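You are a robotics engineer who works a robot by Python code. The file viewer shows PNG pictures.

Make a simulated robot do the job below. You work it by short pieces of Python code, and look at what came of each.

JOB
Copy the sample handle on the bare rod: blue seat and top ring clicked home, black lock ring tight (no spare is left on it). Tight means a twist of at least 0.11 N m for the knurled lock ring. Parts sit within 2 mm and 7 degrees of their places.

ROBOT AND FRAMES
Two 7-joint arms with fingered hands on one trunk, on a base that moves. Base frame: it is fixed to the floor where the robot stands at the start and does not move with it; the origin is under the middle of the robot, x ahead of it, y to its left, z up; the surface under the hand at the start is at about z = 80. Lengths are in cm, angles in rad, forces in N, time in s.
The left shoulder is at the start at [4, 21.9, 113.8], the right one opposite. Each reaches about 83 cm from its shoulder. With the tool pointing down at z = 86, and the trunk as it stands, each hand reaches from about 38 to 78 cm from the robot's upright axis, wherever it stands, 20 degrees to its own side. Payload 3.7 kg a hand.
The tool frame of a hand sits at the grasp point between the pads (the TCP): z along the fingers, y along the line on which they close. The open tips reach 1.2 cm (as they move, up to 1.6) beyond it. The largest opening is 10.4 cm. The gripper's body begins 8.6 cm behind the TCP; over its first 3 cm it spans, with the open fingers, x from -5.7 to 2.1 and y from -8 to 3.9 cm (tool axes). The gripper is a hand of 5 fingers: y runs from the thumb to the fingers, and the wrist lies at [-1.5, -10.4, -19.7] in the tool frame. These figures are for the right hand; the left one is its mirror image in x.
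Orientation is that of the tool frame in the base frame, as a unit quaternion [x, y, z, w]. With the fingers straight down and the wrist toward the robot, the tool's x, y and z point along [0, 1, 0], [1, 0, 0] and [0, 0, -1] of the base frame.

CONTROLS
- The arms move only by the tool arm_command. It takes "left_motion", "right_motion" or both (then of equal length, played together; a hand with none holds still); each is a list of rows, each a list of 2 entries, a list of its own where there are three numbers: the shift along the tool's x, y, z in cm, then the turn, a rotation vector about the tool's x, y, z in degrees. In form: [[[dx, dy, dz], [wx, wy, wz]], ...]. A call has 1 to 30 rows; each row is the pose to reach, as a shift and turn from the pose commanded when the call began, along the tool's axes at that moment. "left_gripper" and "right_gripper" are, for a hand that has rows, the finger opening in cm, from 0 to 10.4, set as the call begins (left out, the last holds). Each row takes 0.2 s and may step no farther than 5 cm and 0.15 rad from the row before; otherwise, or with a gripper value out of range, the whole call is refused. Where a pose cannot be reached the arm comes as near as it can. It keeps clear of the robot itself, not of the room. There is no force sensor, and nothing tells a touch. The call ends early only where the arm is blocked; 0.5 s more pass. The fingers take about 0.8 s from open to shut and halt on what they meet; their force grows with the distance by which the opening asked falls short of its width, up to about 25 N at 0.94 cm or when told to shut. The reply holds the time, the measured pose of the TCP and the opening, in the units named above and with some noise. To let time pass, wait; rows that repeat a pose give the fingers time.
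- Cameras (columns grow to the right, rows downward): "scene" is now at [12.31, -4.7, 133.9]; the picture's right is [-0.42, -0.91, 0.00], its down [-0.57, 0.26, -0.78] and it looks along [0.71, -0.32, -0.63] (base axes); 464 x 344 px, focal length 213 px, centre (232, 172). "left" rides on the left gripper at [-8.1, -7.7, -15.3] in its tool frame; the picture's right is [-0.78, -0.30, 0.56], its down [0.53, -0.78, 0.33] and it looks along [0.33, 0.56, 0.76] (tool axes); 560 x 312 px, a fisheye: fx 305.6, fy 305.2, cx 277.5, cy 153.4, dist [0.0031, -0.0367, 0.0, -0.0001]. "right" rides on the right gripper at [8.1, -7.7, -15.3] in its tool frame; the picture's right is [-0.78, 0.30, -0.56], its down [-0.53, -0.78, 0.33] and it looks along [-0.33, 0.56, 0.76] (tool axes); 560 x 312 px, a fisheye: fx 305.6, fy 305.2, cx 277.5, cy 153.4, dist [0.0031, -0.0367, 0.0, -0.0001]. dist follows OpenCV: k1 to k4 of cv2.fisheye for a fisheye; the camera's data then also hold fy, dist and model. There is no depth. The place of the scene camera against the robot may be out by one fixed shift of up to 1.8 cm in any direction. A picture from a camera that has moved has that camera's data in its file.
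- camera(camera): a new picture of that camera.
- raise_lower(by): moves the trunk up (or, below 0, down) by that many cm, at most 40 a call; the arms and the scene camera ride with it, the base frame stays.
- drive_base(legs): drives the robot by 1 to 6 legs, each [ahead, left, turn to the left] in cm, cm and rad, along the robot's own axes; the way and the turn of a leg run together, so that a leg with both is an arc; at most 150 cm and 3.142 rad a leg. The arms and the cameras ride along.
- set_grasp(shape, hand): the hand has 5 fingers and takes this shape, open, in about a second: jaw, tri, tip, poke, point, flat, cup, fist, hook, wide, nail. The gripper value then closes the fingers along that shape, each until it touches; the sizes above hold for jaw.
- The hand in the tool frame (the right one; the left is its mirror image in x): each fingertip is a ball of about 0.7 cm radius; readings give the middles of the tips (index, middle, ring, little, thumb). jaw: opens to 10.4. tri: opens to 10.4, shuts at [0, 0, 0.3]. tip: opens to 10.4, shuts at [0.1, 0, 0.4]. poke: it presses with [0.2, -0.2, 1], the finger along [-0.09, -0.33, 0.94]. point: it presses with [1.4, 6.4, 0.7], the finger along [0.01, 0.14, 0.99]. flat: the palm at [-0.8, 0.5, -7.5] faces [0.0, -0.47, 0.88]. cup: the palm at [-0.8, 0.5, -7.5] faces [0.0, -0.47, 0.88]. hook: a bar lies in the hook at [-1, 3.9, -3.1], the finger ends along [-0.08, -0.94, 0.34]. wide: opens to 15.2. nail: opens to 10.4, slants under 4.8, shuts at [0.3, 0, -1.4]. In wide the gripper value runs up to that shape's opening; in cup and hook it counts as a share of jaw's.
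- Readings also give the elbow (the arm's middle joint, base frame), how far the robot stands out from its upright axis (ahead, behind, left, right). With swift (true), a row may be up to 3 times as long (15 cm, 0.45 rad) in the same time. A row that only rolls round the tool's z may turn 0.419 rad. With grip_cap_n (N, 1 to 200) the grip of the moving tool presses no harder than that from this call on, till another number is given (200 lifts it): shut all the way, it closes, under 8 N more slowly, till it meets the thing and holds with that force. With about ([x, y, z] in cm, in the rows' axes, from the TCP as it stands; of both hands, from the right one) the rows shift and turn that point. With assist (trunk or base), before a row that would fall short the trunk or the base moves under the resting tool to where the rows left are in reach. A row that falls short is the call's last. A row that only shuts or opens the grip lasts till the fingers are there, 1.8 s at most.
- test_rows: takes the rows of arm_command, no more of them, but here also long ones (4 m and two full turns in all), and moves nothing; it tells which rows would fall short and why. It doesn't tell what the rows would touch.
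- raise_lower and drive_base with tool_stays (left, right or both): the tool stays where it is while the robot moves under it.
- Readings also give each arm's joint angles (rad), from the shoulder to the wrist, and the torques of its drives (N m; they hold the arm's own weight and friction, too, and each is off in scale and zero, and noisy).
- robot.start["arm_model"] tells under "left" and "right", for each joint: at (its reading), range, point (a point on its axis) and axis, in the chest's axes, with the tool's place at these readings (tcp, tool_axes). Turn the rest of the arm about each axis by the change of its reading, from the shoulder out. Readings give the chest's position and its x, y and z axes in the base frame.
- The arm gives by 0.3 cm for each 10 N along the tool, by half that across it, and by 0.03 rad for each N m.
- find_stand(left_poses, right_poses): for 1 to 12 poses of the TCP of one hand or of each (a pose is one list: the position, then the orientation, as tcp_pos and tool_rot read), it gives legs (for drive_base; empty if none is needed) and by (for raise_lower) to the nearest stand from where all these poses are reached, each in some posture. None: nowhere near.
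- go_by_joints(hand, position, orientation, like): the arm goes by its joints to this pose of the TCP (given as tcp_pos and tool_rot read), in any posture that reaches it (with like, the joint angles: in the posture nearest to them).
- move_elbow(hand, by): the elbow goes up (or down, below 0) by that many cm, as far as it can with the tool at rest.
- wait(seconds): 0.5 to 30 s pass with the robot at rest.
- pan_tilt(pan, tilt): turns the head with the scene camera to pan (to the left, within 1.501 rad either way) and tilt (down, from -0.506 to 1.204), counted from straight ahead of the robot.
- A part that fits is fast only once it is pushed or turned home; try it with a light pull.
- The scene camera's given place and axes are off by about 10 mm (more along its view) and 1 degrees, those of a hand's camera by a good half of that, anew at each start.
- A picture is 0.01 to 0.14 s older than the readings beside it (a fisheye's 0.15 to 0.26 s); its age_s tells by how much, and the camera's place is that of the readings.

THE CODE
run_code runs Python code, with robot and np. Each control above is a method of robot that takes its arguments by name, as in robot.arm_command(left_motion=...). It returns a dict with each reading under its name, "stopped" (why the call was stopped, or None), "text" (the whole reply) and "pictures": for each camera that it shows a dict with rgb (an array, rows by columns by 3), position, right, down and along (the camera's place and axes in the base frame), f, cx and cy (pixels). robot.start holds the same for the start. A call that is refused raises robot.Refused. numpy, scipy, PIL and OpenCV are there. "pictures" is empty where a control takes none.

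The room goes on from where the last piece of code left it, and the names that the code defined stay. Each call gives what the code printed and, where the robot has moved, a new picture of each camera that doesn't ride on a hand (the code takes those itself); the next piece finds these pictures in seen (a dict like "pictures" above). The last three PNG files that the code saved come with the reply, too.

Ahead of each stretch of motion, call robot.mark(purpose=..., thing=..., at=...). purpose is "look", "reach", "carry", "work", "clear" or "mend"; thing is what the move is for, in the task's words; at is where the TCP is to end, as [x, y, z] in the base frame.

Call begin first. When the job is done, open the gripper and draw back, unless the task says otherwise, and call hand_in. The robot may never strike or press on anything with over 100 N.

Request:
begin()

```text
The code runs in /workdir/runs/start0.
clock: 0.0
left_tcp_pos: [52.29, 16.44, 116.94]
left_tool_rot: [0.708, 0.707, -0.001, -0.001]
left_gripper_width: 10.37
left_shape: jaw
left_fingertips: [[-0.62, 5.81, 0.28], [1.1, 5.87, 0.39], [2.81, 6.04, -0.01], [4.27, 5.68, -1.89], [0.0, -5.95, 0.17]]
left_joint angles: [1.674, 0.578, -0.92, 1.651, 1.126, -1.904, 0.846]
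left_joint torques: [14.62, -0.98, 5.53, 0.2, -0.64, 0.7, 0.0]
left_elbow: [31.45, 37.71, 117.97]
right_tcp_pos: [38.93, -29.89, 123.97]
right_tool_rot: [0.707, 0.707, -0.001, -0.001]
right_gripper_width: 10.35
right_shape: jaw
right_fingertips: [[0.54, 5.77, 0.24], [-1.14, 5.89, 0.44], [-2.81, 5.87, 0.11], [-4.31, 5.65, -1.8], [-0.01, -5.92, 0.21]]
right_joint angles: [0.087, 2.295, 0.494, 1.854, -1.025, 1.251, -2.573]
right_joint torques: [3.64, 6.45, 3.01, -4.14, -0.47, -0.8, 0.04]
right_elbow: [3.91, -44.9, 135.68]
trunk travel left (down, up): [-37.5, 9.6]
robot x, y, heading: [-0.28, -0.18, 0.0]
stands out: [60.0, 36.0, 45.7, 53.1]
chest position: [0.17, -0.06, 113.84]
chest axes: [[1.0, 0.0, -0.0014], [0.0, 1.0, 0.0006], [0.0014, -0.0006, 1.0]]
head pan, tilt: [-0.428, 0.681]
at 0 s; pictures: scene
```

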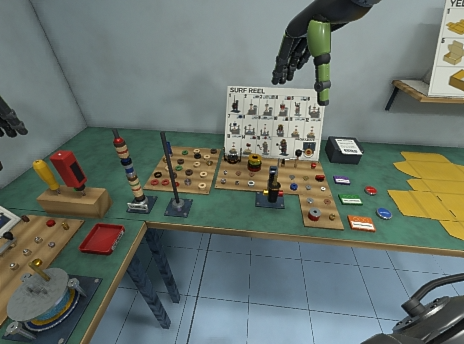

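```python
from PIL import Image
import numpy as np, cv2
print(robot.start.keys())
for k,v in robot.start.items():
    if k not in('pictures','text'): print(k,v)
p=robot.start['pictures']['scene']
print({k:v for k,v in p.items() if k!='rgb'})
def crop(p,box,s,name):
    im=Image.fromarray(p['rgb']).crop(box); im=im.resize((im.width*s,im.height*s),Image.LANCZOS); im.save(name)
crop(p,(100,110,260,230),7,'a.png')
r=robot.camera(camera='left'); pl=r['pictures']['left']; Image.fromarray(pl['rgb']).resize((1120,624),Image.LANCZOS).save('l.png')
r=robot.camera(camera='right'); pr=r['pictures']['right']; Image.fromarray(pr['rgb']).resize((1120,624),Image.LANCZOS).save('r.png')
print({k:v for k,v in pl.items() if k!='rgb'})
print({k:v for k,v in pr.items() if k!='rgb'})
```

```text
dict_keys(['stopped', 'text', 'clock', 'left_tcp_pos', 'left_tool_rot', 'left_gripper_width', 'left_shape', 'left_fingertips', 'left_joint angles', 'left_joint torques', 'left_elbow', 'right_tcp_pos', 'right_tool_rot', 'right_gripper_width', 'right_shape', 'right_fingertips', 'right_joint angles', 'right_joint torques', 'right_elbow', 'trunk travel left (down, up)', 'robot x, y, heading', 'stands out', 'chest position', 'chest axes', 'head pan, tilt', 'pictures', 'arm_model'])
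stopped None
clock 0.0
left_tcp_pos [52.29, 16.44, 116.94]
left_tool_rot [0.708, 0.707, -0.001, -0.001]
left_gripper_width 10.37
left_shape jaw
left_fingertips [[-0.62, 5.81, 0.28], [1.1, 5.87, 0.39], [2.81, 6.04, -0.01], [4.27, 5.68, -1.89], [0.0, -5.95, 0.17]]
left_joint angles [1.674, 0.578, -0.92, 1.651, 1.126, -1.904, 0.846]
left_joint torques [14.62, -0.98, 5.53, 0.2, -0.64, 0.7, 0.0]
left_elbow [31.45, 37.71, 117.97]
right_tcp_pos [38.93, -29.89, 123.97]
right_tool_rot [0.707, 0.707, -0.001, -0.001]
right_gripper_width 10.35
right_shape jaw
right_fingertips [[0.54, 5.77, 0.24], [-1.14, 5.89, 0.44], [-2.81, 5.87, 0.11], [-4.31, 5.65, -1.8], [-0.01, -5.92, 0.21]]
right_joint angles [0.087, 2.295, 0.494, 1.854, -1.025, 1.251, -2.573]
right_joint torques [3.64, 6.45, 3.01, -4.14, -0.47, -0.8, 0.04]
right_elbow [3.91, -44.9, 135.68]
trunk travel left (down, up) [-37.5, 9.6]
robot x, y, heading [-0.28, -0.18, 0.0]
stands out [60.0, 36.0, 45.7, 53.1]
chest position [0.17, -0.06, 113.84]
chest axes [[1.0, 0.0, -0.0014], [0.0, 1.0, 0.0006], [0.0014, -0.0006, 1.0]]
head pan, tilt [-0.428, 0.681]
arm_model {'left': {'at': [1.67307, 0.57805, -0.91944, 1.65091, 1.12486, -1.90398, 0.84596], 'range': [[-1.15192, 2.96706], [-0.40143, 2.56563], [-2.56563, 2.56563], [0.03491, 2.51327], [-2.86234, 2.86234], [-2.00713, 2.00713], [-3.00197, 3.00197]], 'point': [[3.84, 15.13, 0.06], [3.84, 21.98, 0.05], [11.77, 27.18, 0.87], [31.01, 37.98, 4.09], [35.55, 32.34, 10.35], [41.56, 18.26, 23.08], [44.87, 18.25, 18.7]], 'axis': [[0.0, -1.0, 0.0006], [-0.1035, 0.0006, 0.9946], [-0.8331, -0.5464, -0.0864], [0.4118, -0.5082, -0.7564], [-0.3015, 0.7073, -0.6394], [-0.5983, -0.6625, -0.4507], [-0.603, 0.0018, 0.7977]], 'slides': [False, False, False, False, False, False, False], 'tcp': [52.03, 16.72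, 3.38], 'tool_axes': [[0.0016, 1.0, -0.0011], [1.0, -0.0016, 0.0015], [0.0015, -0.0011, -1.0]]}, 'right': {'at': [0.08779, 2.29476, 0.49463, 1.85319, -1.02381, 1.2507, -2.57349], 'range': [[-1.15192, 2.96706], [-0.40143, 2.56563], [-2.56563, 2.56563], [0.03491, 2.51327], [-2.86234, 2.86234], [-2.00713, 2.00713], [-3.00197, 3.00197]], 'point': [[3.84, -14.99, 0.07], [3.84, -21.85, 0.08], [3.28, -28.97, 6.36], [3.66, -44.97, 21.88], [11.78, -41.44, 25.56], [28.26, -31.27, 30.17], [31.58, -31.27, 25.78]], 'axis': [[0.0, -1.0, 0.0006], [-0.996, -0.0001, -0.0891], [-0.059, -0.7488, 0.6602], [-0.5316, 0.5834, 0.6141], [0.8279, 0.5109, 0.2314], [-0.4292, 0.8427, -0.3251], [0.6033, -0.0004, -0.7975]], 'slides': [False, False, False, False, False, False, False], 'tcp': [38.74, -29.78, 10.46], 'tool_axes': [[0.0, 1.0, -0.0006], [1.0, 0.0, 0.0018], [0.0018, -0.0006, -1.0]]}}
{'position': array([ 12.31,  -4.7 , 133.9 ]), 'right': array([-0.4152, -0.9097,  0.    ]), 'down': array([-0.574 ,  0.2619, -0.7758]), 'along': array([ 0.7058, -0.3221, -0.6309]), 'f': 213.2, 'cx': 232.0, 'cy': 172.0, 'age_s': 0.028}
{'position': array([ 44.85,   8.51, 132.22]), 'right': array([-0.2981, -0.7752, -0.557 ]), 'down': array([-0.7767,  0.5362, -0.3305]), 'along': array([ 0.5549,  0.3341, -0.7619]), 'f': 305.6, 'cx': 277.5, 'cy': 153.4, 'fy': 305.2, 'dist': array([ 0.0031, -0.0367,  0.    , -0.0001]), 'model': 'fisheye', 'age_s': 0.171}
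{'position': array([ 31.55, -21.85, 139.19]), 'right': array([ 0.2959, -0.7767,  0.556 ]), 'down': array([-0.7778, -0.5338, -0.3317]), 'along': array([ 0.5545, -0.3343, -0.7621]), 'f': 305.6, 'cx': 277.5, 'cy': 153.4, 'fy': 305.2, 'dist': array([ 0.0031, -0.0367,  0.    , -0.0001]), 'model': 'fisheye', 'age_s': 0.187}
at 0 s; pictures: a.png, l.png, r.png
```

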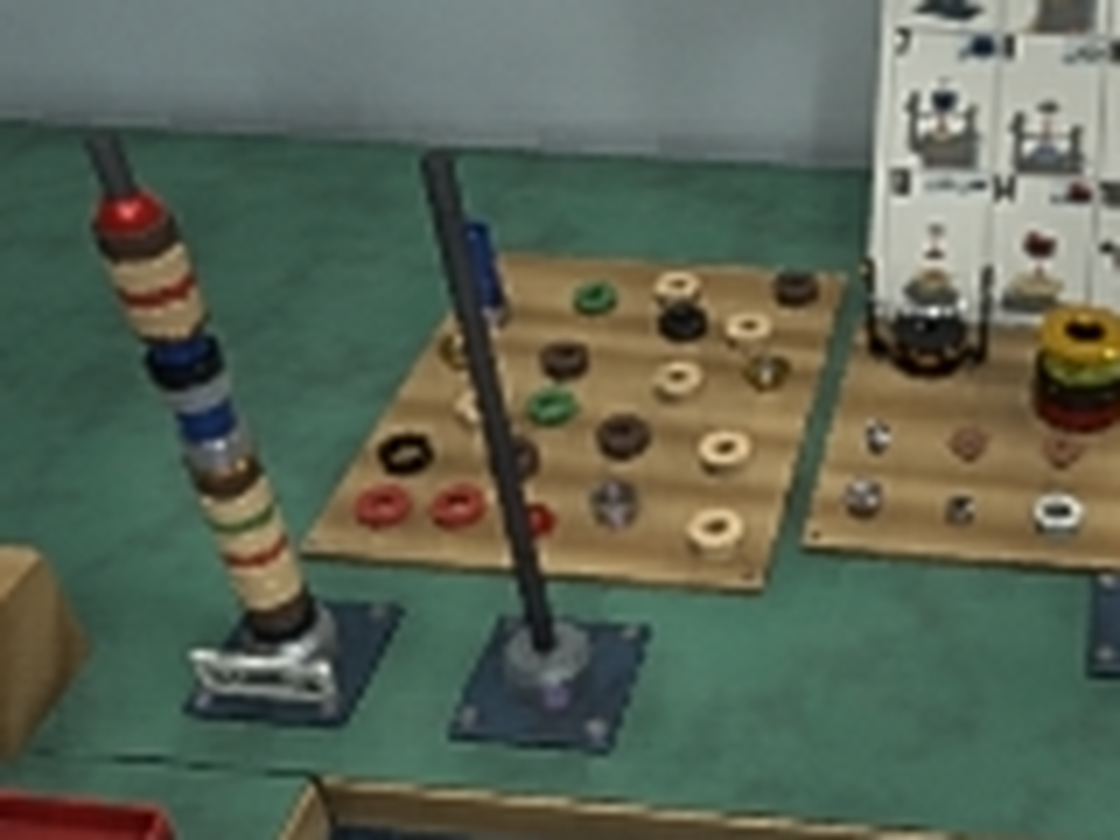

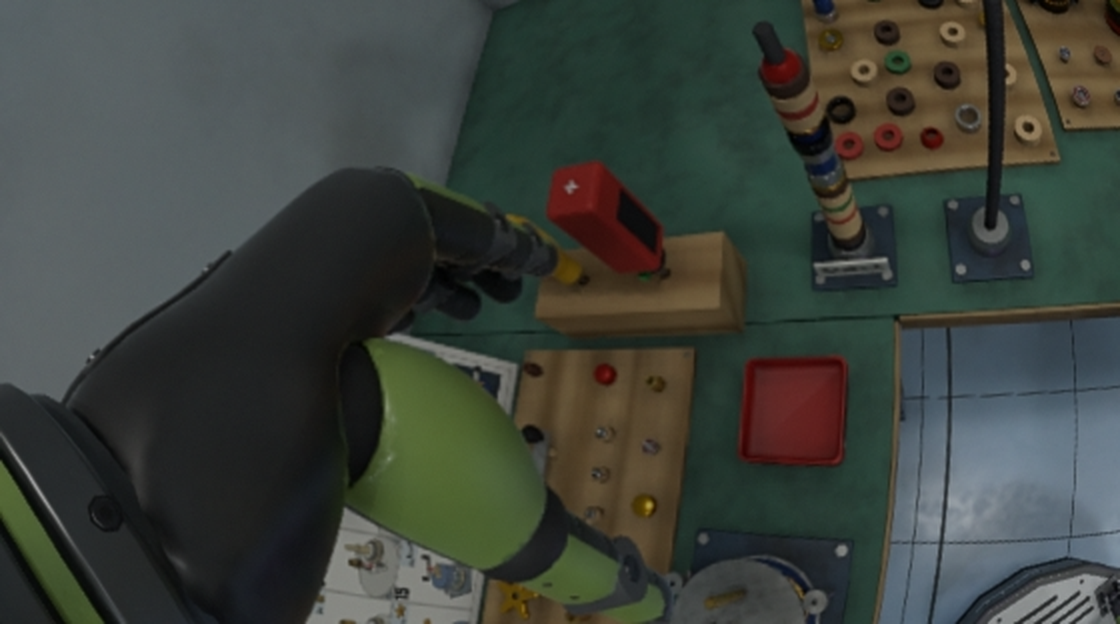

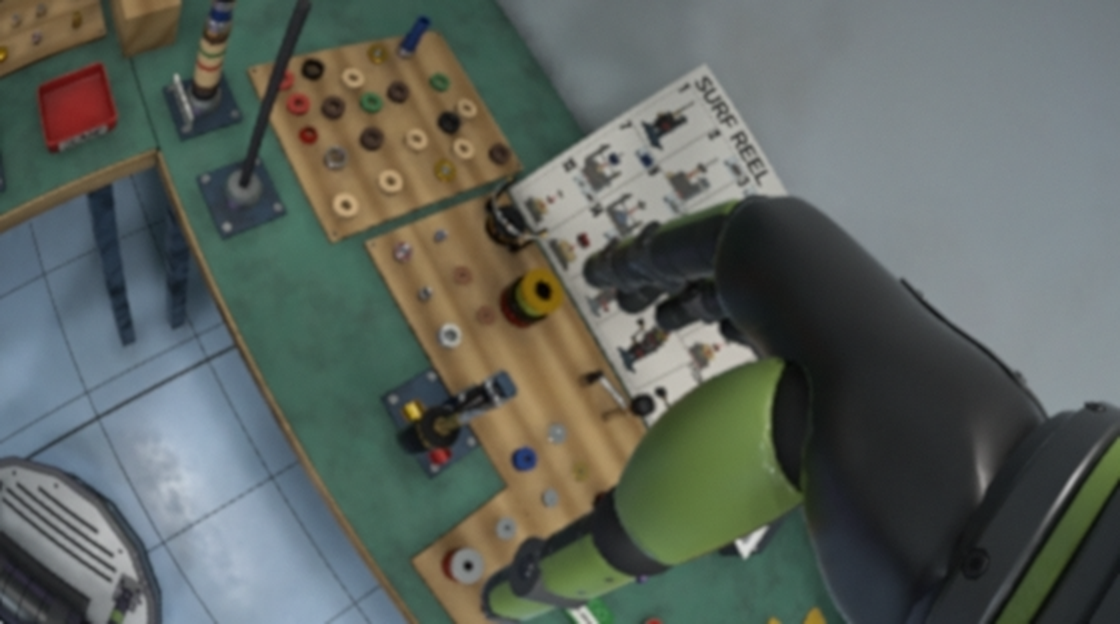

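```python
from scipy.spatial.transform import Rotation as Rot
def ray(p,u,v):
    if p.get('model')=='fisheye':
        K=np.array([[p['f'],0,p['cx']],[0,p['fy'],p['cy']],[0,0,1.]])
        xy=cv2.fisheye.undistortPoints(np.array([[[u,v]]],float),K,np.array(p['dist'],float))[0,0]
    else: xy=[(u-p['cx'])/p['f'],(v-p['cy'])/p['f']]
    d=xy[0]*p['right']+xy[1]*p['down']+p['along']; return d/np.linalg.norm(d)
def proj(p,X):
    X=np.asarray(X,float); d=X-p['position']; x=d@p['right']; y=d@p['down']; z=d@p['along']
    if p.get('model')=='fisheye':
        r=np.hypot(x,y); th=np.arctan2(r,z); k=p['dist']; td=th*(1+k[0]*th**2+k[1]*th**4+k[2]*th**6+k[3]*th**8)
        return np.stack([p['cx']+p['f']*td*x/np.maximum(r,1e-9),p['cy']+p['fy']*td*y/np.maximum(r,1e-9)],-1)
    return np.stack([p['cx']+p['f']*x/z,p['cy']+p['f']*y/z],-1)
def onz(p,u,v,z):
    d=ray(p,u,v); return p['position']+d*(z-p['position'][2])/d[2]
def tri(obs):
    A=np.zeros((3,3));b=np.zeros(3)
    for p,u,v in obs:
        d=ray(p,u,v);M=np.eye(3)-np.outer(d,d);A+=M;b+=M@p['position']
    X=np.linalg.solve(A,b)
    return X,[np.round(proj(p,X)-[u,v],1) for p,u,v in obs]
def shot(cam,n=6):
    ps=[robot.camera(camera=cam)['pictures'][cam] for i in range(n)]
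    p=dict(ps[-1]); p['rgb']=np.clip(np.mean([q['rgb'].astype(float) for q in ps],0)+.5,0,255).astype(np.uint8)
    for k in('position','right','down','along'): p[k]=np.mean([q[k] for q in ps],0)
    return p
from PIL import ImageDraw
def crop(p,box,s,name,grid=0,gain=1,pts=None):
    a=p['rgb']
    if gain!=1: a=(255*(a/255.)**(1/gain)).astype(np.uint8)
    im=Image.fromarray(a).crop(box); im=im.resize((im.width*s,im.height*s),Image.BICUBIC)
    d=ImageDraw.Draw(im)
    if grid:
        for u in range((box[0]//grid+1)*grid,box[2],grid):
            x=(u-box[0]+.5)*s; d.line([x,0,x,8],fill='yellow'); d.text((x+2,8),str(u),fill='yellow')
        for v in range((box[1]//grid+1)*grid,box[3],grid):
            y=(v-box[1]+.5)*s; d.line([0,y,8,y],fill='yellow'); d.text((10,y-5),str(v),fill='yellow')
    if pts is not None:
        for u,v in pts:
            x=(u-box[0]+.5)*s;y=(v-box[1]+.5)*s; d.ellipse([x-1.5,y-1.5,x+1.5,y+1.5],fill='magenta')
    if name: im.save(name)
    return im
S0=shot('scene',8);L0=shot('left',8);R0=shot('right',8)
crop(S0,(100,120,180,220),10,'a.png',10,1.2)
crop(L0,(370,0,540,150),7,'l.png',10,1.5)
crop(R0,(70,0,280,130),6,'r.png',10,1.3)
print(robot.camera(camera='scene')['text'])
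```

```text
taken
at 0 s; pictures: a.png, l.png, r.png
```

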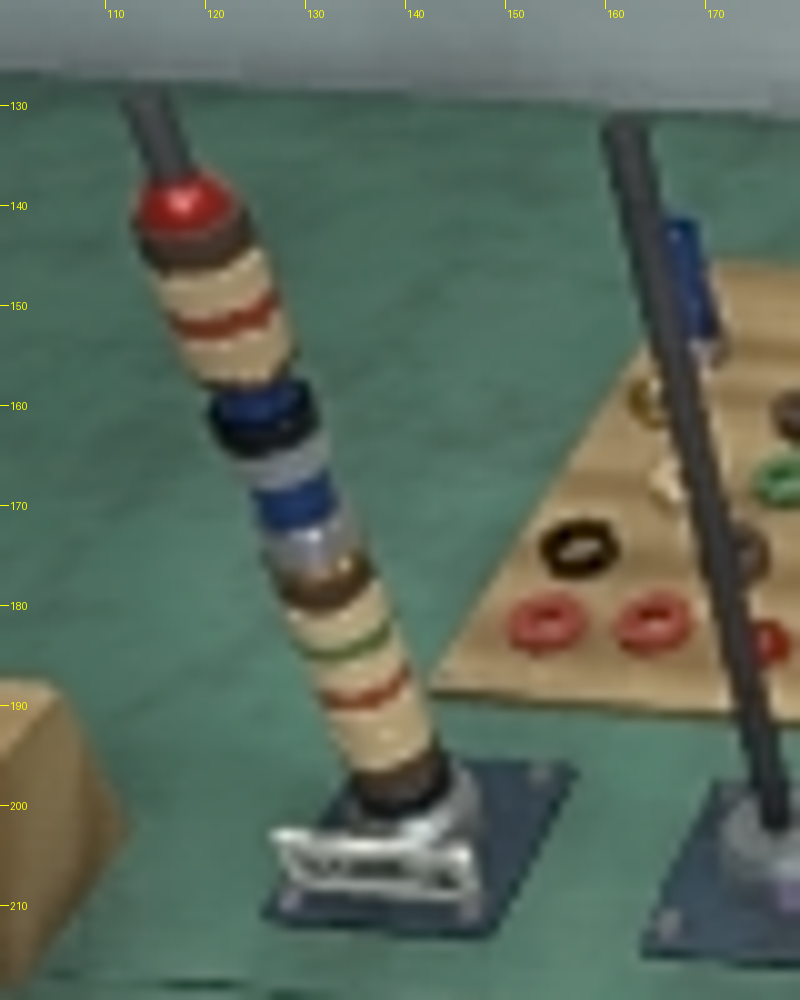

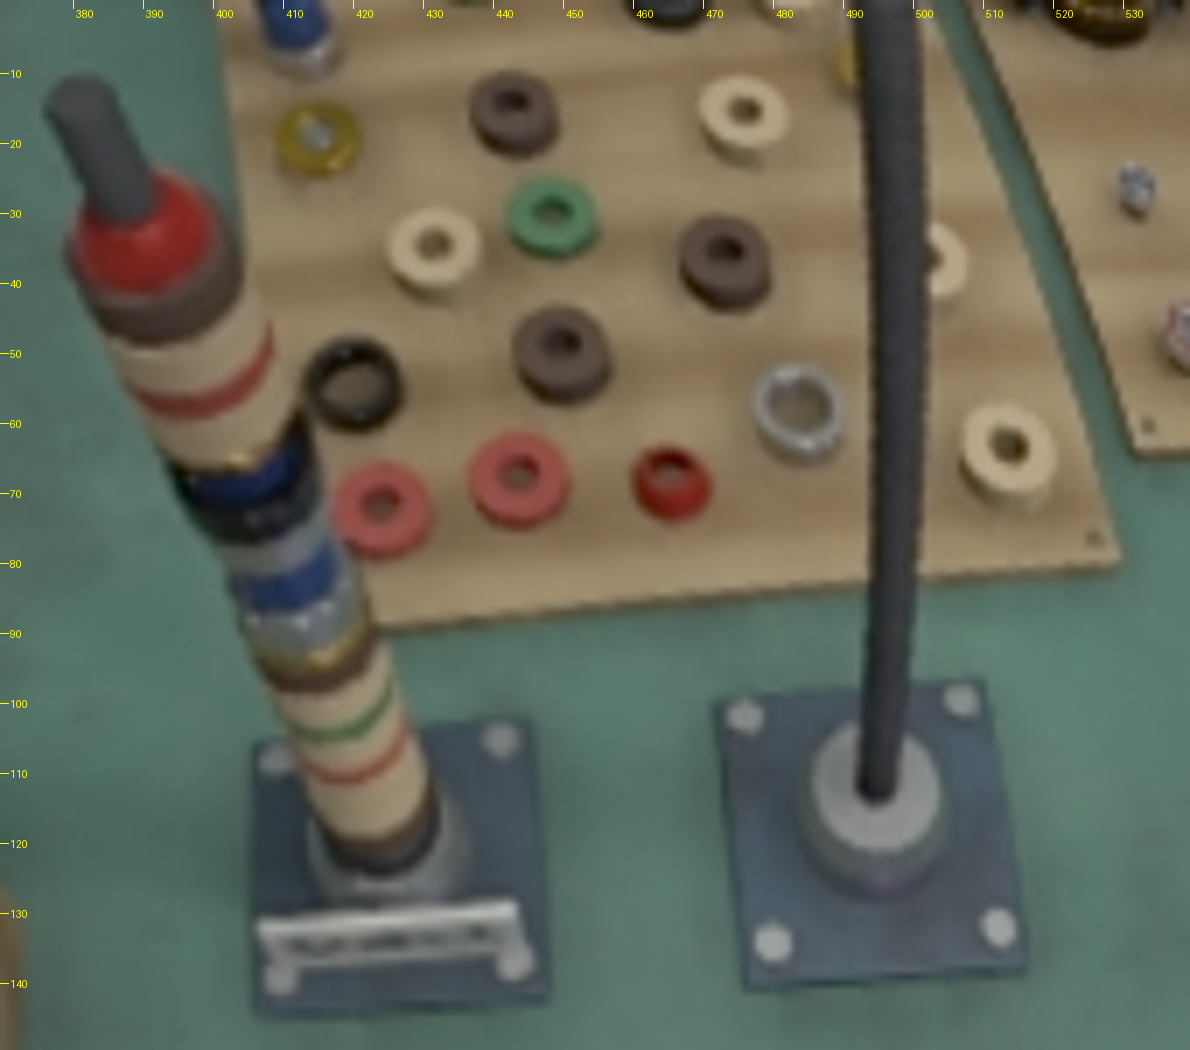

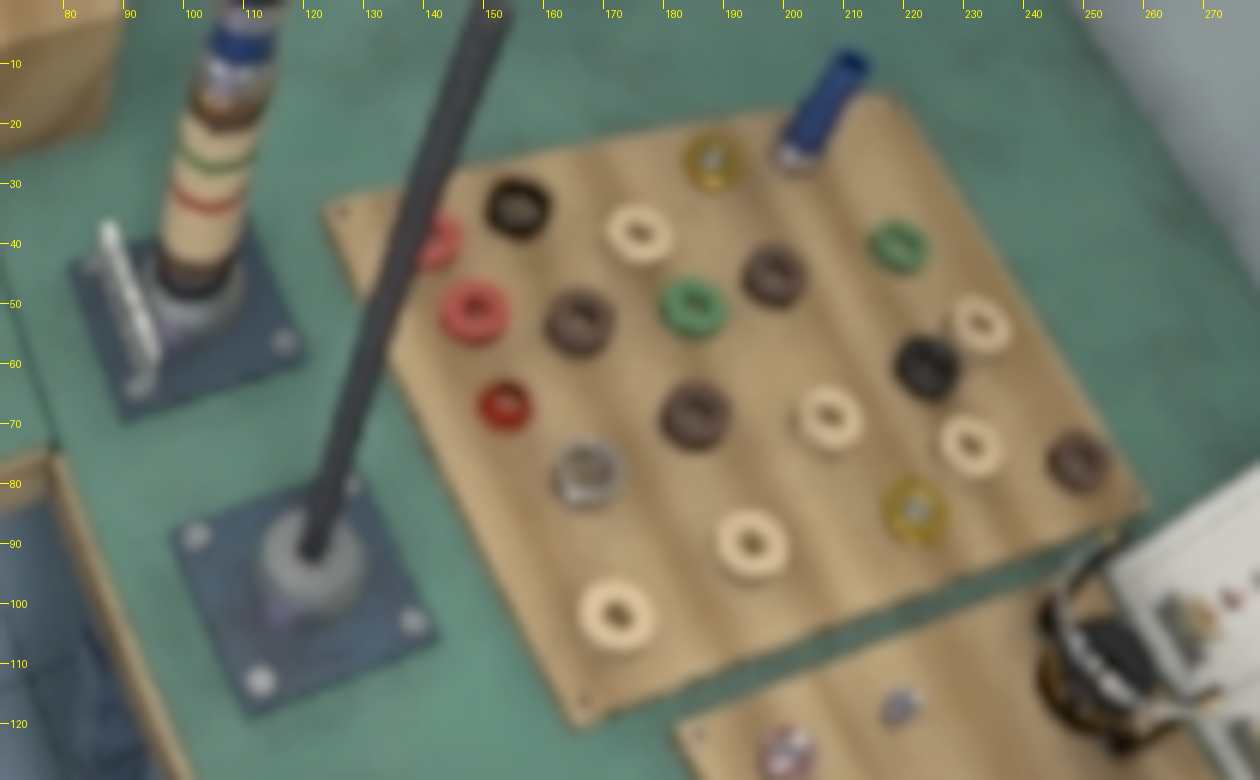

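```python
np.set_printoptions(precision=2,suppress=True,linewidth=160)
T={'boltNL':[(L0,480,134.3),(R0,102.3,89),(S0,166.4,212.1)],
'boltNR':[(L0,512,132),(R0,112.7,113),(S0,184.9,213.5)],
'boltFR':[(L0,507,99.5),(R0,138.3,103),(S0,189.5,199.9)],
'rodbase':[(L0,494.6,112.3),(R0,121.3,91),(S0,177,201.5)],
'sampletop':[(L0,380.7,13.5),(S0,113.8,129)],
'blackring':[(L0,420.2,54),(R0,155.8,34),(S0,157.4,174)],
'red2':[(L0,443.6,67.5),(R0,148.5,51),(S0,164.8,181.5)],
'corkNR':[(L0,513.6,63.5),(R0,172.3,102),(S0,201.7,184.8)],
'sboltNR':[(L0,443,137),(R0,92.6,63.5),(S0,146.6,210.6)],
'sboltFR':[(L0,441,105.3),(R0,116.6,56.3),(S0,153.6,197)],
}
for k,o in T.items():
    X,res=tri(o); print(k,X,res, 'LR',tri(o[:2])[0])
crop(S0,(140,125,230,225),10,'a.png',10,1.2)
```

```text
boltNL [61.2  -4.76 81.8 ] [array([-1.9,  0.2]), array([-1.7,  0.6]), array([ 1.5, -1.1])] LR [61.12 -5.04 82.21]
boltNR [58.01 -9.91 82.02] [array([-1.7,  0.1]), array([-1.8,  0.4]), array([ 1.6, -1. ])] LR [ 57.96 -10.18  82.33]
boltFR [ 63.17 -12.98  82.05] [array([-2.1,  0.7]), array([-2.1,  0.4]), array([ 1.9, -1.4])] LR [ 63.07 -13.31  82.51]
rodbase [62.14 -8.79 83.96] [array([-2.1, -0.2]), array([-2.2,  0.5]), array([ 1.8, -1.1])] LR [62.08 -9.11 84.23]
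sampletop [ 69.16   1.93 108.61] [array([-0.8,  4.1]), array([ 1.1, -1.6])] LR [ 69.16   1.93 108.61]
blackring [81.35 -5.47 82.28] [array([-1.9,  1.5]), array([-1.4,  0.8]), array([ 1.5, -1.4])] LR [80.94 -5.81 83.08]
red2 [75.7  -7.19 82.35] [array([-2. ,  1.2]), array([-1.5,  0.8]), array([ 1.5, -1.4])] LR [75.39 -7.5  83.08]
corkNR [ 67.37 -18.86  83.19] [array([-2.1,  0.7]), array([-2.5,  0.2]), array([ 2.1, -1.4])] LR [ 67.28 -19.24  83.56]
sboltNR [64.83  1.01 81.56] [array([-2. ,  0.1]), array([-1.5,  1.5]), array([ 1.1, -1.3])] LR [64.61  0.72 82.33]
sboltFR [69.94 -2.11 81.68] [array([-2. ,  0.8]), array([-1.4,  0.9]), array([ 1.4, -1.3])] LR [69.7  -2.42 82.36]
at 0 s; pictures: a.png
```

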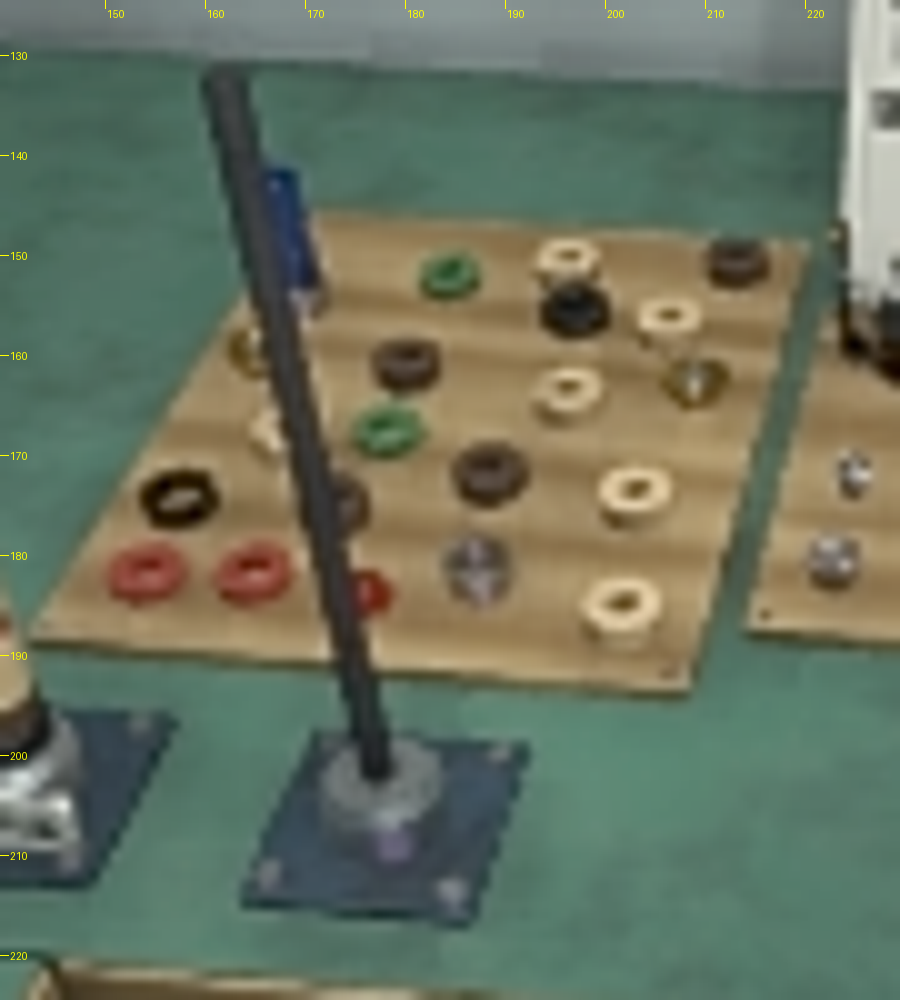

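```python
yaw=np.radians(-31.5)
U=np.array([np.cos(yaw),np.sin(yaw),0]);V=np.array([-np.sin(yaw),np.cos(yaw),0])
O=np.array([62.1,-8.8,0])
def b(X): X=np.asarray(X); return np.array([(X-O)@U,(X-O)@V,X[2]])
P0={'red1':((141,39.5),(154.1,181.5)),'red2':((148.5,51),(164.8,181.5)),'top':((153.7,66.5),(175.3,183)),'hood':((167,78),(187.3,180.5)),
'cork1':((172.3,102),(201.7,184.8)),'lock':((155.8,34),(157.4,174)),'brown1':((166,52.5),(172.5,174)),'brown2':((185.5,68),(188.3,171)),'cork2':((194.7,89.7),(203,173.4)),
'cork3':((176,38.3),(167.5,167.5)),'green1':((185.3,50),(178.2,167)),'cork4':((207.8,68.6),(196.4,163.2)),'gold2':((222,84.6),(209.2,162.5)),'gold1':((188.4,26),(165.7,159.3)),
'brown3':((198.6,45),(180.1,160.3)),'butt':((224.2,60.3),(197,154.7)),'cork5':((231.2,73.4),(206.5,156)),'cork6':((233,53.3),(196.3,150.3)),'green2':((219.5,40.2),(184.4,151.5)),'brown4':((249.3,76),(213.2,150)),
'seat_top':((211.6,9.8),(167.2,141.8)),'seat_bot':((202,25.5),(169.6,154.3))}
for k,(r,s) in P0.items():
    X,res=tri([(R0,*r),(S0,*s)]); print(k,X,b(X),res)
for n,(u,v) in {'corner':(146,222),'edge1':(300,236),'edge2':(463,251),'ledge':(82,343),'ledge2':(115,280),'reelbase':(272,203),'legA':(166,327),'legB':(176,302)}.items():
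    z=0 if 'leg' in n else 81
    X=onz(S0,u,v,z);print(n,X,b(X))
print(b([0,0,0]))
Image.fromarray(S0['rgb']).resize((1392,1032),Image.BICUBIC).save('a.png')
```

```text
red1 [79.93 -2.97 79.73] [12.16 14.29 79.73] [array([-0. , -0.3]), array([0.2, 0.1])]
red2 [78.17 -6.65 79.83] [12.58 10.23 79.83] [array([-0. , -0.2]), array([0.1, 0. ])]
top [ 75.24 -10.2   80.03] [11.94  5.67 80.03] [array([-0.2, -0.9]), array([0.5, 0.3])]
hood [ 74.4  -14.6   80.36] [13.52  1.48 80.36] [array([-0.2, -0.8]), array([0.4, 0.2])]
cork1 [ 69.91 -18.92  80.22] [11.94 -4.54 80.22] [array([-0.3, -1.2]), array([0.7, 0.3])]
lock [84.09 -4.83 79.71] [16.68 14.88 79.71] [array([-0. , -0.1]), array([0., 0.])]
brown1 [ 80.48 -10.32  80.45] [16.46  8.31 80.45] [array([-0.1, -0.7]), array([0.4, 0.2])]
brown2 [ 80.42 -16.61  79.89] [19.7   2.92 79.89] [array([-0.1, -0.8]), array([0.4, 0.2])]
cork2 [ 76.73 -21.61  79.68] [19.17 -3.28 79.68] [array([-0.2, -1. ]), array([0.5, 0.2])]
cork3 [87.59 -9.46 78.96] [22.08 12.75 78.96] [array([-0.1, -0.4]), array([0.2, 0.1])]
green1 [ 85.85 -13.57  79.15] [22.74  8.34 79.15] [array([-0. , -0.3]), array([0.2, 0.1])]
cork4 [ 84.92 -21.28  79.33] [25.98  1.28 79.33] [array([-0.1, -0.6]), array([0.3, 0.2])]
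gold2 [ 83.78 -26.69  78.78] [27.83 -3.93 78.78] [array([-0.2, -0.9]), array([0.5, 0.2])]
gold1 [93.54 -9.79 79.3 ] [27.32 15.59 79.3 ] [array([0. , 0.2]), array([-0.1, -0.1])]
brown3 [ 89.92 -15.44  79.34] [27.19  8.87 79.34] [array([-0.1, -0.4]), array([0.2, 0.1])]
butt [ 90.95 -23.5   79.27] [32.28  2.54 79.27] [array([-0.2, -0.9]), array([0.5, 0.2])]
cork5 [ 88.74 -27.16  78.94] [32.31 -1.74 78.94] [array([-0.1, -0.7]), array([0.4, 0.2])]
cork6 [ 96.05 -24.52  78.38] [37.15  4.34 78.38] [array([-0.1, -0.4]), array([0.2, 0.1])]
green2 [ 96.94 -19.09  78.65] [35.08  9.43 78.65] [array([-0.1, -0.4]), array([0.2, 0.1])]
brown4 [ 92.3  -31.79  78.72] [37.76 -3.82 78.72] [array([-0.2, -1. ]), array([0.5, 0.2])]
seat_top [ 97.85 -12.39  85.17] [32.36 15.61 85.17] [array([0. , 0.3]), array([-0.2, -0.1])]
seat_bot [ 98.   -12.34  78.36] [32.47 15.74 78.36] [array([-0. , -0.2]), array([0.1, 0.1])]
corner [60.38  2.22 81.  ] [-7.22  8.5  81.  ]
edge1 [ 36.87 -37.38  81.  ] [ -6.58 -37.55  81.  ]
edge2 [ 14.8  -74.44  81.  ] [ -6.03 -80.68  81.  ]
ledge [35.   17.59 81.  ] [-36.89   8.34  81.  ]
ledge2 [45.52 11.31 81.  ] [-24.64   8.48  81.  ]
reelbase [ 51.04 -37.04  81.  ] [  5.32 -29.86  81.  ]
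legA [59.04 12.1   0.  ] [-13.53  16.22   0.  ]
legB [68.69  4.58  0.  ] [-1.37 14.86  0.  ]
[-57.55 -24.94   0.  ]
at 0 s; pictures: a.png
```

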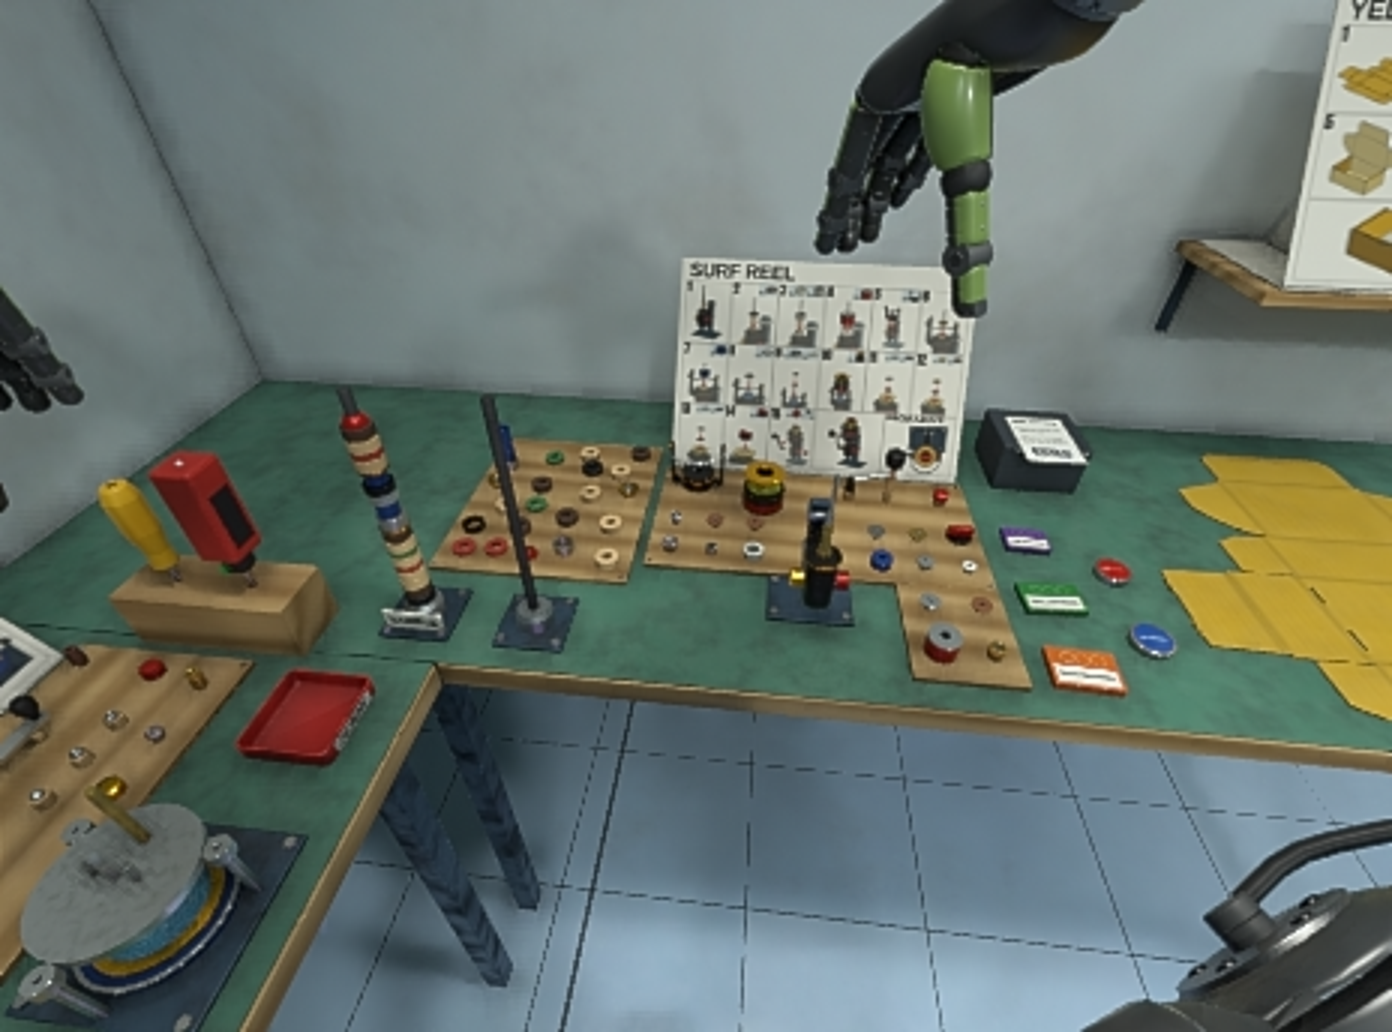

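```python
for z in (10,20,30,40):
    print(z,[ (np.round(onz(R0,u,v,z)[:2],1),round(np.hypot(*onz(R0,u,v,z)[:2]),1)) for u,v in [(5,229),(45,246),(73,282),(81,305)]],
     [ (np.round(onz(L0,u,v,z)[:2],1),round(np.hypot(*onz(L0,u,v,z)[:2]),1)) for u,v in [(480,310),(510,287),(550,280)]])
T={'posterTL':[(R0,352,32.5),(S0,227.5,86)],'posterBL':[(R0,256,93),(S0,223,155)],'reeltop':[(R0,251,191),(S0,273,168)],'spool':[(R0,271,145),(S0,254.5,157)],'bail':[(R0,252,108),(S0,232,154)],
'drivertop':[(L0,285.5,93.5),(S0,59.5,154)]}
for k,o in T.items():
    X,res=tri(o); print(k,X,b(X),res)
crop(R0,(0,200,140,312),6,'r.png',10,1.3)
crop(L0,(440,220,560,312),6,'l.png',10,1.3)
crop(S0,(70,215,135,260),12,'a.png',10,1.3)
```

```text
10 [(array([20.7, 18.8]), np.float64(27.9)), (array([25.9, -0.6]), np.float64(26.0)), (array([ 19.6, -17.3]), np.float64(26.2)), (array([ 12.6, -23.8]), np.float64(27.0))] [(array([23.7,  9.2]), np.float64(25.4)), (array([25.1, -4.9]), np.float64(25.6)), (array([ 16.5, -21.4]), np.float64(27.0))]
20 [(array([21.5, 15.6]), np.float64(26.6)), (array([26.4, -2.3]), np.float64(26.5)), (array([ 20.6, -17.6]), np.float64(27.1)), (array([ 14.1, -23.7]), np.float64(27.6))] [(array([25.4,  9.1]), np.float64(27.0)), (array([26.8, -3.8]), np.float64(27.0)), (array([ 18.8, -19. ]), np.float64(26.7))]
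30 [(array([22.4, 12.5]), np.float64(25.6)), (array([26.8, -3.9]), np.float64(27.1)), (array([ 21.5, -18. ]), np.float64(28.0)), (array([ 15.6, -23.5]), np.float64(28.2))] [(array([27.2,  9.1]), np.float64(28.6)), (array([28.4, -2.7]), np.float64(28.5)), (array([ 21.1, -16.5]), np.float64(26.8))]
40 [(array([23.2,  9.3]), np.float64(25.0)), (array([27.3, -5.5]), np.float64(27.8)), (array([ 22.4, -18.3]), np.float64(29.0)), (array([ 17. , -23.4]), np.float64(28.9))] [(array([28.9,  9. ]), np.float64(30.3)), (array([30. , -1.6]), np.float64(30.0)), (array([ 23.5, -14.1]), np.float64(27.3))]
posterTL [109.06 -46.63 101.27] [ 59.81  -7.72 101.27] [array([-0.1, -0.6]), array([0.3, 0.2])]
posterBL [ 92.82 -36.85  74.12] [40.85 -7.87 74.12] [array([-0.2, -0.9]), array([0.5, 0.2])]
reeltop [ 56.5  -40.31  90.75] [ 11.69 -29.79  90.75] [array([-1.3, -2.9]), array([1.8, 0.3])]
spool [ 73.79 -43.64  83.06] [ 28.17 -23.59  83.06] [array([-0.9, -2.4]), array([1.5, 0.4])]
bail [ 79.08 -35.46  83.64] [ 28.41 -13.86  83.64] [array([-0.3, -1.1]), array([0.6, 0.2])]
drivertop [ 75.2   17.68 101.35] [ -2.67  29.42 101.35] [array([-0.8,  1.2]), array([ 0.8, -0.4])]
at 0 s; pictures: r.png, l.png, a.png
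```

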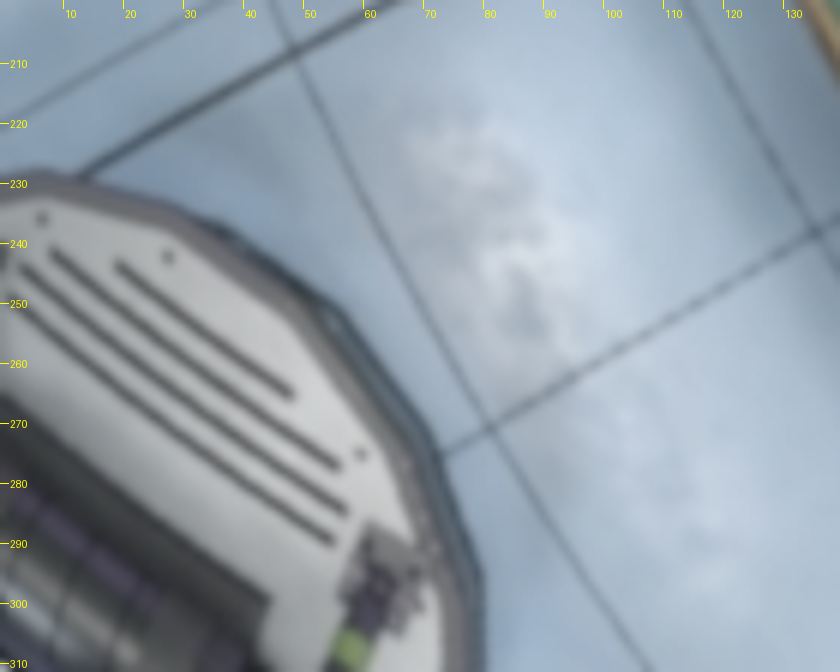

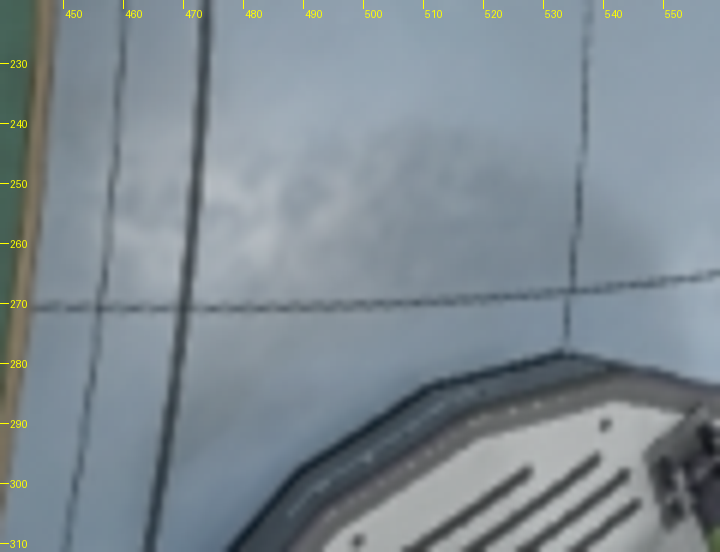

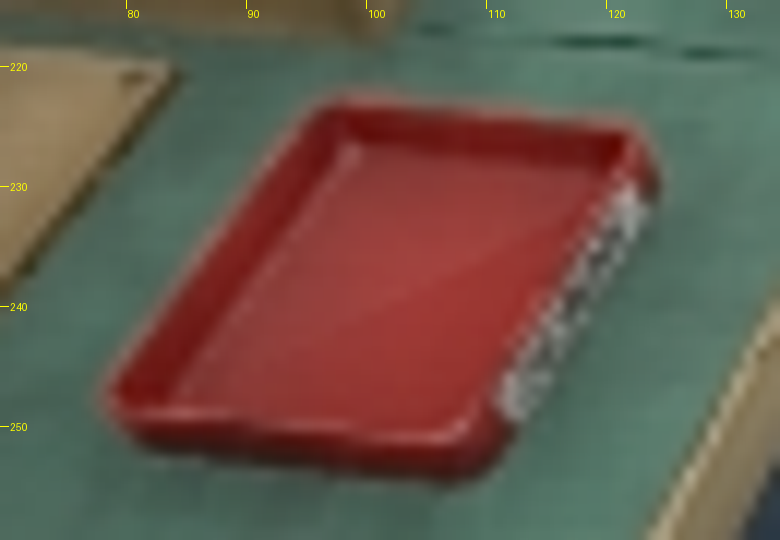

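```python
from scipy.optimize import least_squares
AM=robot.start['arm_model']
def rv(a,t):
    a=np.asarray(a,float);a=a/np.linalg.norm(a);K=np.array([[0,-a[2],a[1]],[a[2],0,-a[0]],[-a[1],a[0],0]]);return np.eye(3)+np.sin(t)*K+(1-np.cos(t))*K@K
def fk(h,q):
    m=AM[h];R=np.eye(3);t=np.zeros(3);pts=[];ax=[]
    for i in range(7):
        p=np.array(m['point'][i]);pts.append(R@p+t);ax.append(R@np.array(m['axis'][i]))
        Ri=rv(m['axis'][i],q[i]-m['at'][i]); t=t+R@(p-Ri@p); R=R@Ri
    return R@np.array(m['tcp'])+t,R@np.array(m['tool_axes']).T,np.array(pts),np.array(ax)
def ikstep(h,q,p,R,n=30,elb=None):
    q=np.array(q,float);rg=np.array(AM[h]['range'])
    for i in range(n):
        pp,RR,pts,ax=fk(h,q)
        e=np.r_[(p-pp)/30,Rot.from_matrix(R@RR.T).as_rotvec()]
        J=np.vstack([np.cross(ax,pp-pts).T/30,ax.T])
        if np.linalg.norm(e)<1e-4: break
        dq=J.T@np.linalg.solve(J@J.T+1e-3*np.eye(6),e)
        s=np.abs(dq).max(); dq*=min(1,.3/s)
        q=np.clip(q+dq,rg[:,0]+.03,rg[:,1]-.03)
    return q,np.linalg.norm(e)
R_DOWN=np.array([[0,1,0],[1,0,0],[0,0,-1.]]).T
def Rtool(psi,lam,pit=0):
    # psi: heading of tool y (deg); lam: lean to the right (deg); 
    return rv([0,0,1],np.radians(psi))@R_DOWN@rv([0,1,0],np.radians(lam))@rv([1,0,0],np.radians(pit))
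print(Rtool(0,30), Rtool(0,30)@np.array([-1.5,-10.4,-19.7]),Rtool(0,30)@np.array([8.1,-7.7,-15.3]))
for k,(r,s) in P0.items():
    print(k,b(onz(R0,*r,81.6)),b(onz(S0,*s,81.6)))
for nm,p,uv in [('L',L0,(494.6,112.3)),('R',R0,(121.3,91)),('S',S0,(177,201.5))]: print(nm,b(onz(p,*uv,82.5)))
print(robot.test_rows(right_motion=[[[0,10,0],[0,0,0]]]))
```

```text
[[ 0.    1.    0.  ]
 [ 0.87  0.    0.5 ]
 [ 0.5   0.   -0.87]] [-10.4  -11.15  16.31] [-7.7  -0.64 17.3 ]
red1 [11.15 12.88 81.6 ] [10.25 13.11 81.6 ]
red2 [11.62  9.07 81.6 ] [10.73  9.2  81.6 ]
top [11.04  4.56 81.6 ] [10.4   5.09 81.6 ]
hood [12.78  0.68 81.6 ] [12.28  1.12 81.6 ]
cork1 [11.14 -5.36 81.6 ] [10.62 -4.72 81.6 ]
lock [15.53 13.52 81.6 ] [14.56 13.6  81.6 ]
brown1 [15.71  7.42 81.6 ] [15.26  7.84 81.6 ]
brown2 [18.51  1.84 81.6 ] [17.79  2.32 81.6 ]
cork2 [17.85 -4.3  81.6 ] [17.04 -3.72 81.6 ]
cork3 [20.22 10.88 81.6 ] [18.95 11.19 81.6 ]
green1 [20.99  6.8  81.6 ] [19.78  7.05 81.6 ]
cork4 [24.21  0.04 81.6 ] [23.15  0.45 81.6 ]
gold2 [25.56 -5.24 81.6 ] [24.25 -4.65 81.6 ]
gold1 [25.56 14.01 81.6 ] [24.25 13.92 81.6 ]
brown3 [25.38  7.38 81.6 ] [24.29  7.7  81.6 ]
butt [30.17  1.13 81.6 ] [29.17  1.73 81.6 ]
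cork5 [29.96 -3.04 81.6 ] [28.7  -2.55 81.6 ]
cork6 [34.12  2.56 81.6 ] [32.49  2.89 81.6 ]
green2 [32.37  7.51 81.6 ] [30.92  7.86 81.6 ]
brown4 [34.93 -5.22 81.6 ] [33.64 -4.52 81.6 ]
seat_top [35.82 18.54 81.6 ] [37.91 18.3  81.6 ]
seat_bot [29.68 13.39 81.6 ] [28.02 13.58 81.6 ]
L [ 0.69 -0.53 82.5 ]
R [ 1.05  0.68 82.5 ]
S [ 0.81  1.13 82.5 ]
{'stopped': None, 'text': 'every row is in reach\nright fingertips at the last pose, as now bent (base frame): [[54.8, -29.3, 123.8], [54.9, -31.0, 123.7], [54.9, -32.7, 124.1], [54.7, -34.2, 126.0], [43.1, -29.9, 123.9]]', 'every row is in reach': '', 'right fingertips at the last pose, as now bent (base frame)': [[54.8, -29.3, 123.8], [54.9, -31.0, 123.7], [54.9, -32.7, 124.1], [54.7, -34.2, 126.0], [43.1, -29.9, 123.9]], 'pictures': {}}
at 0 s; pictures: scene
```

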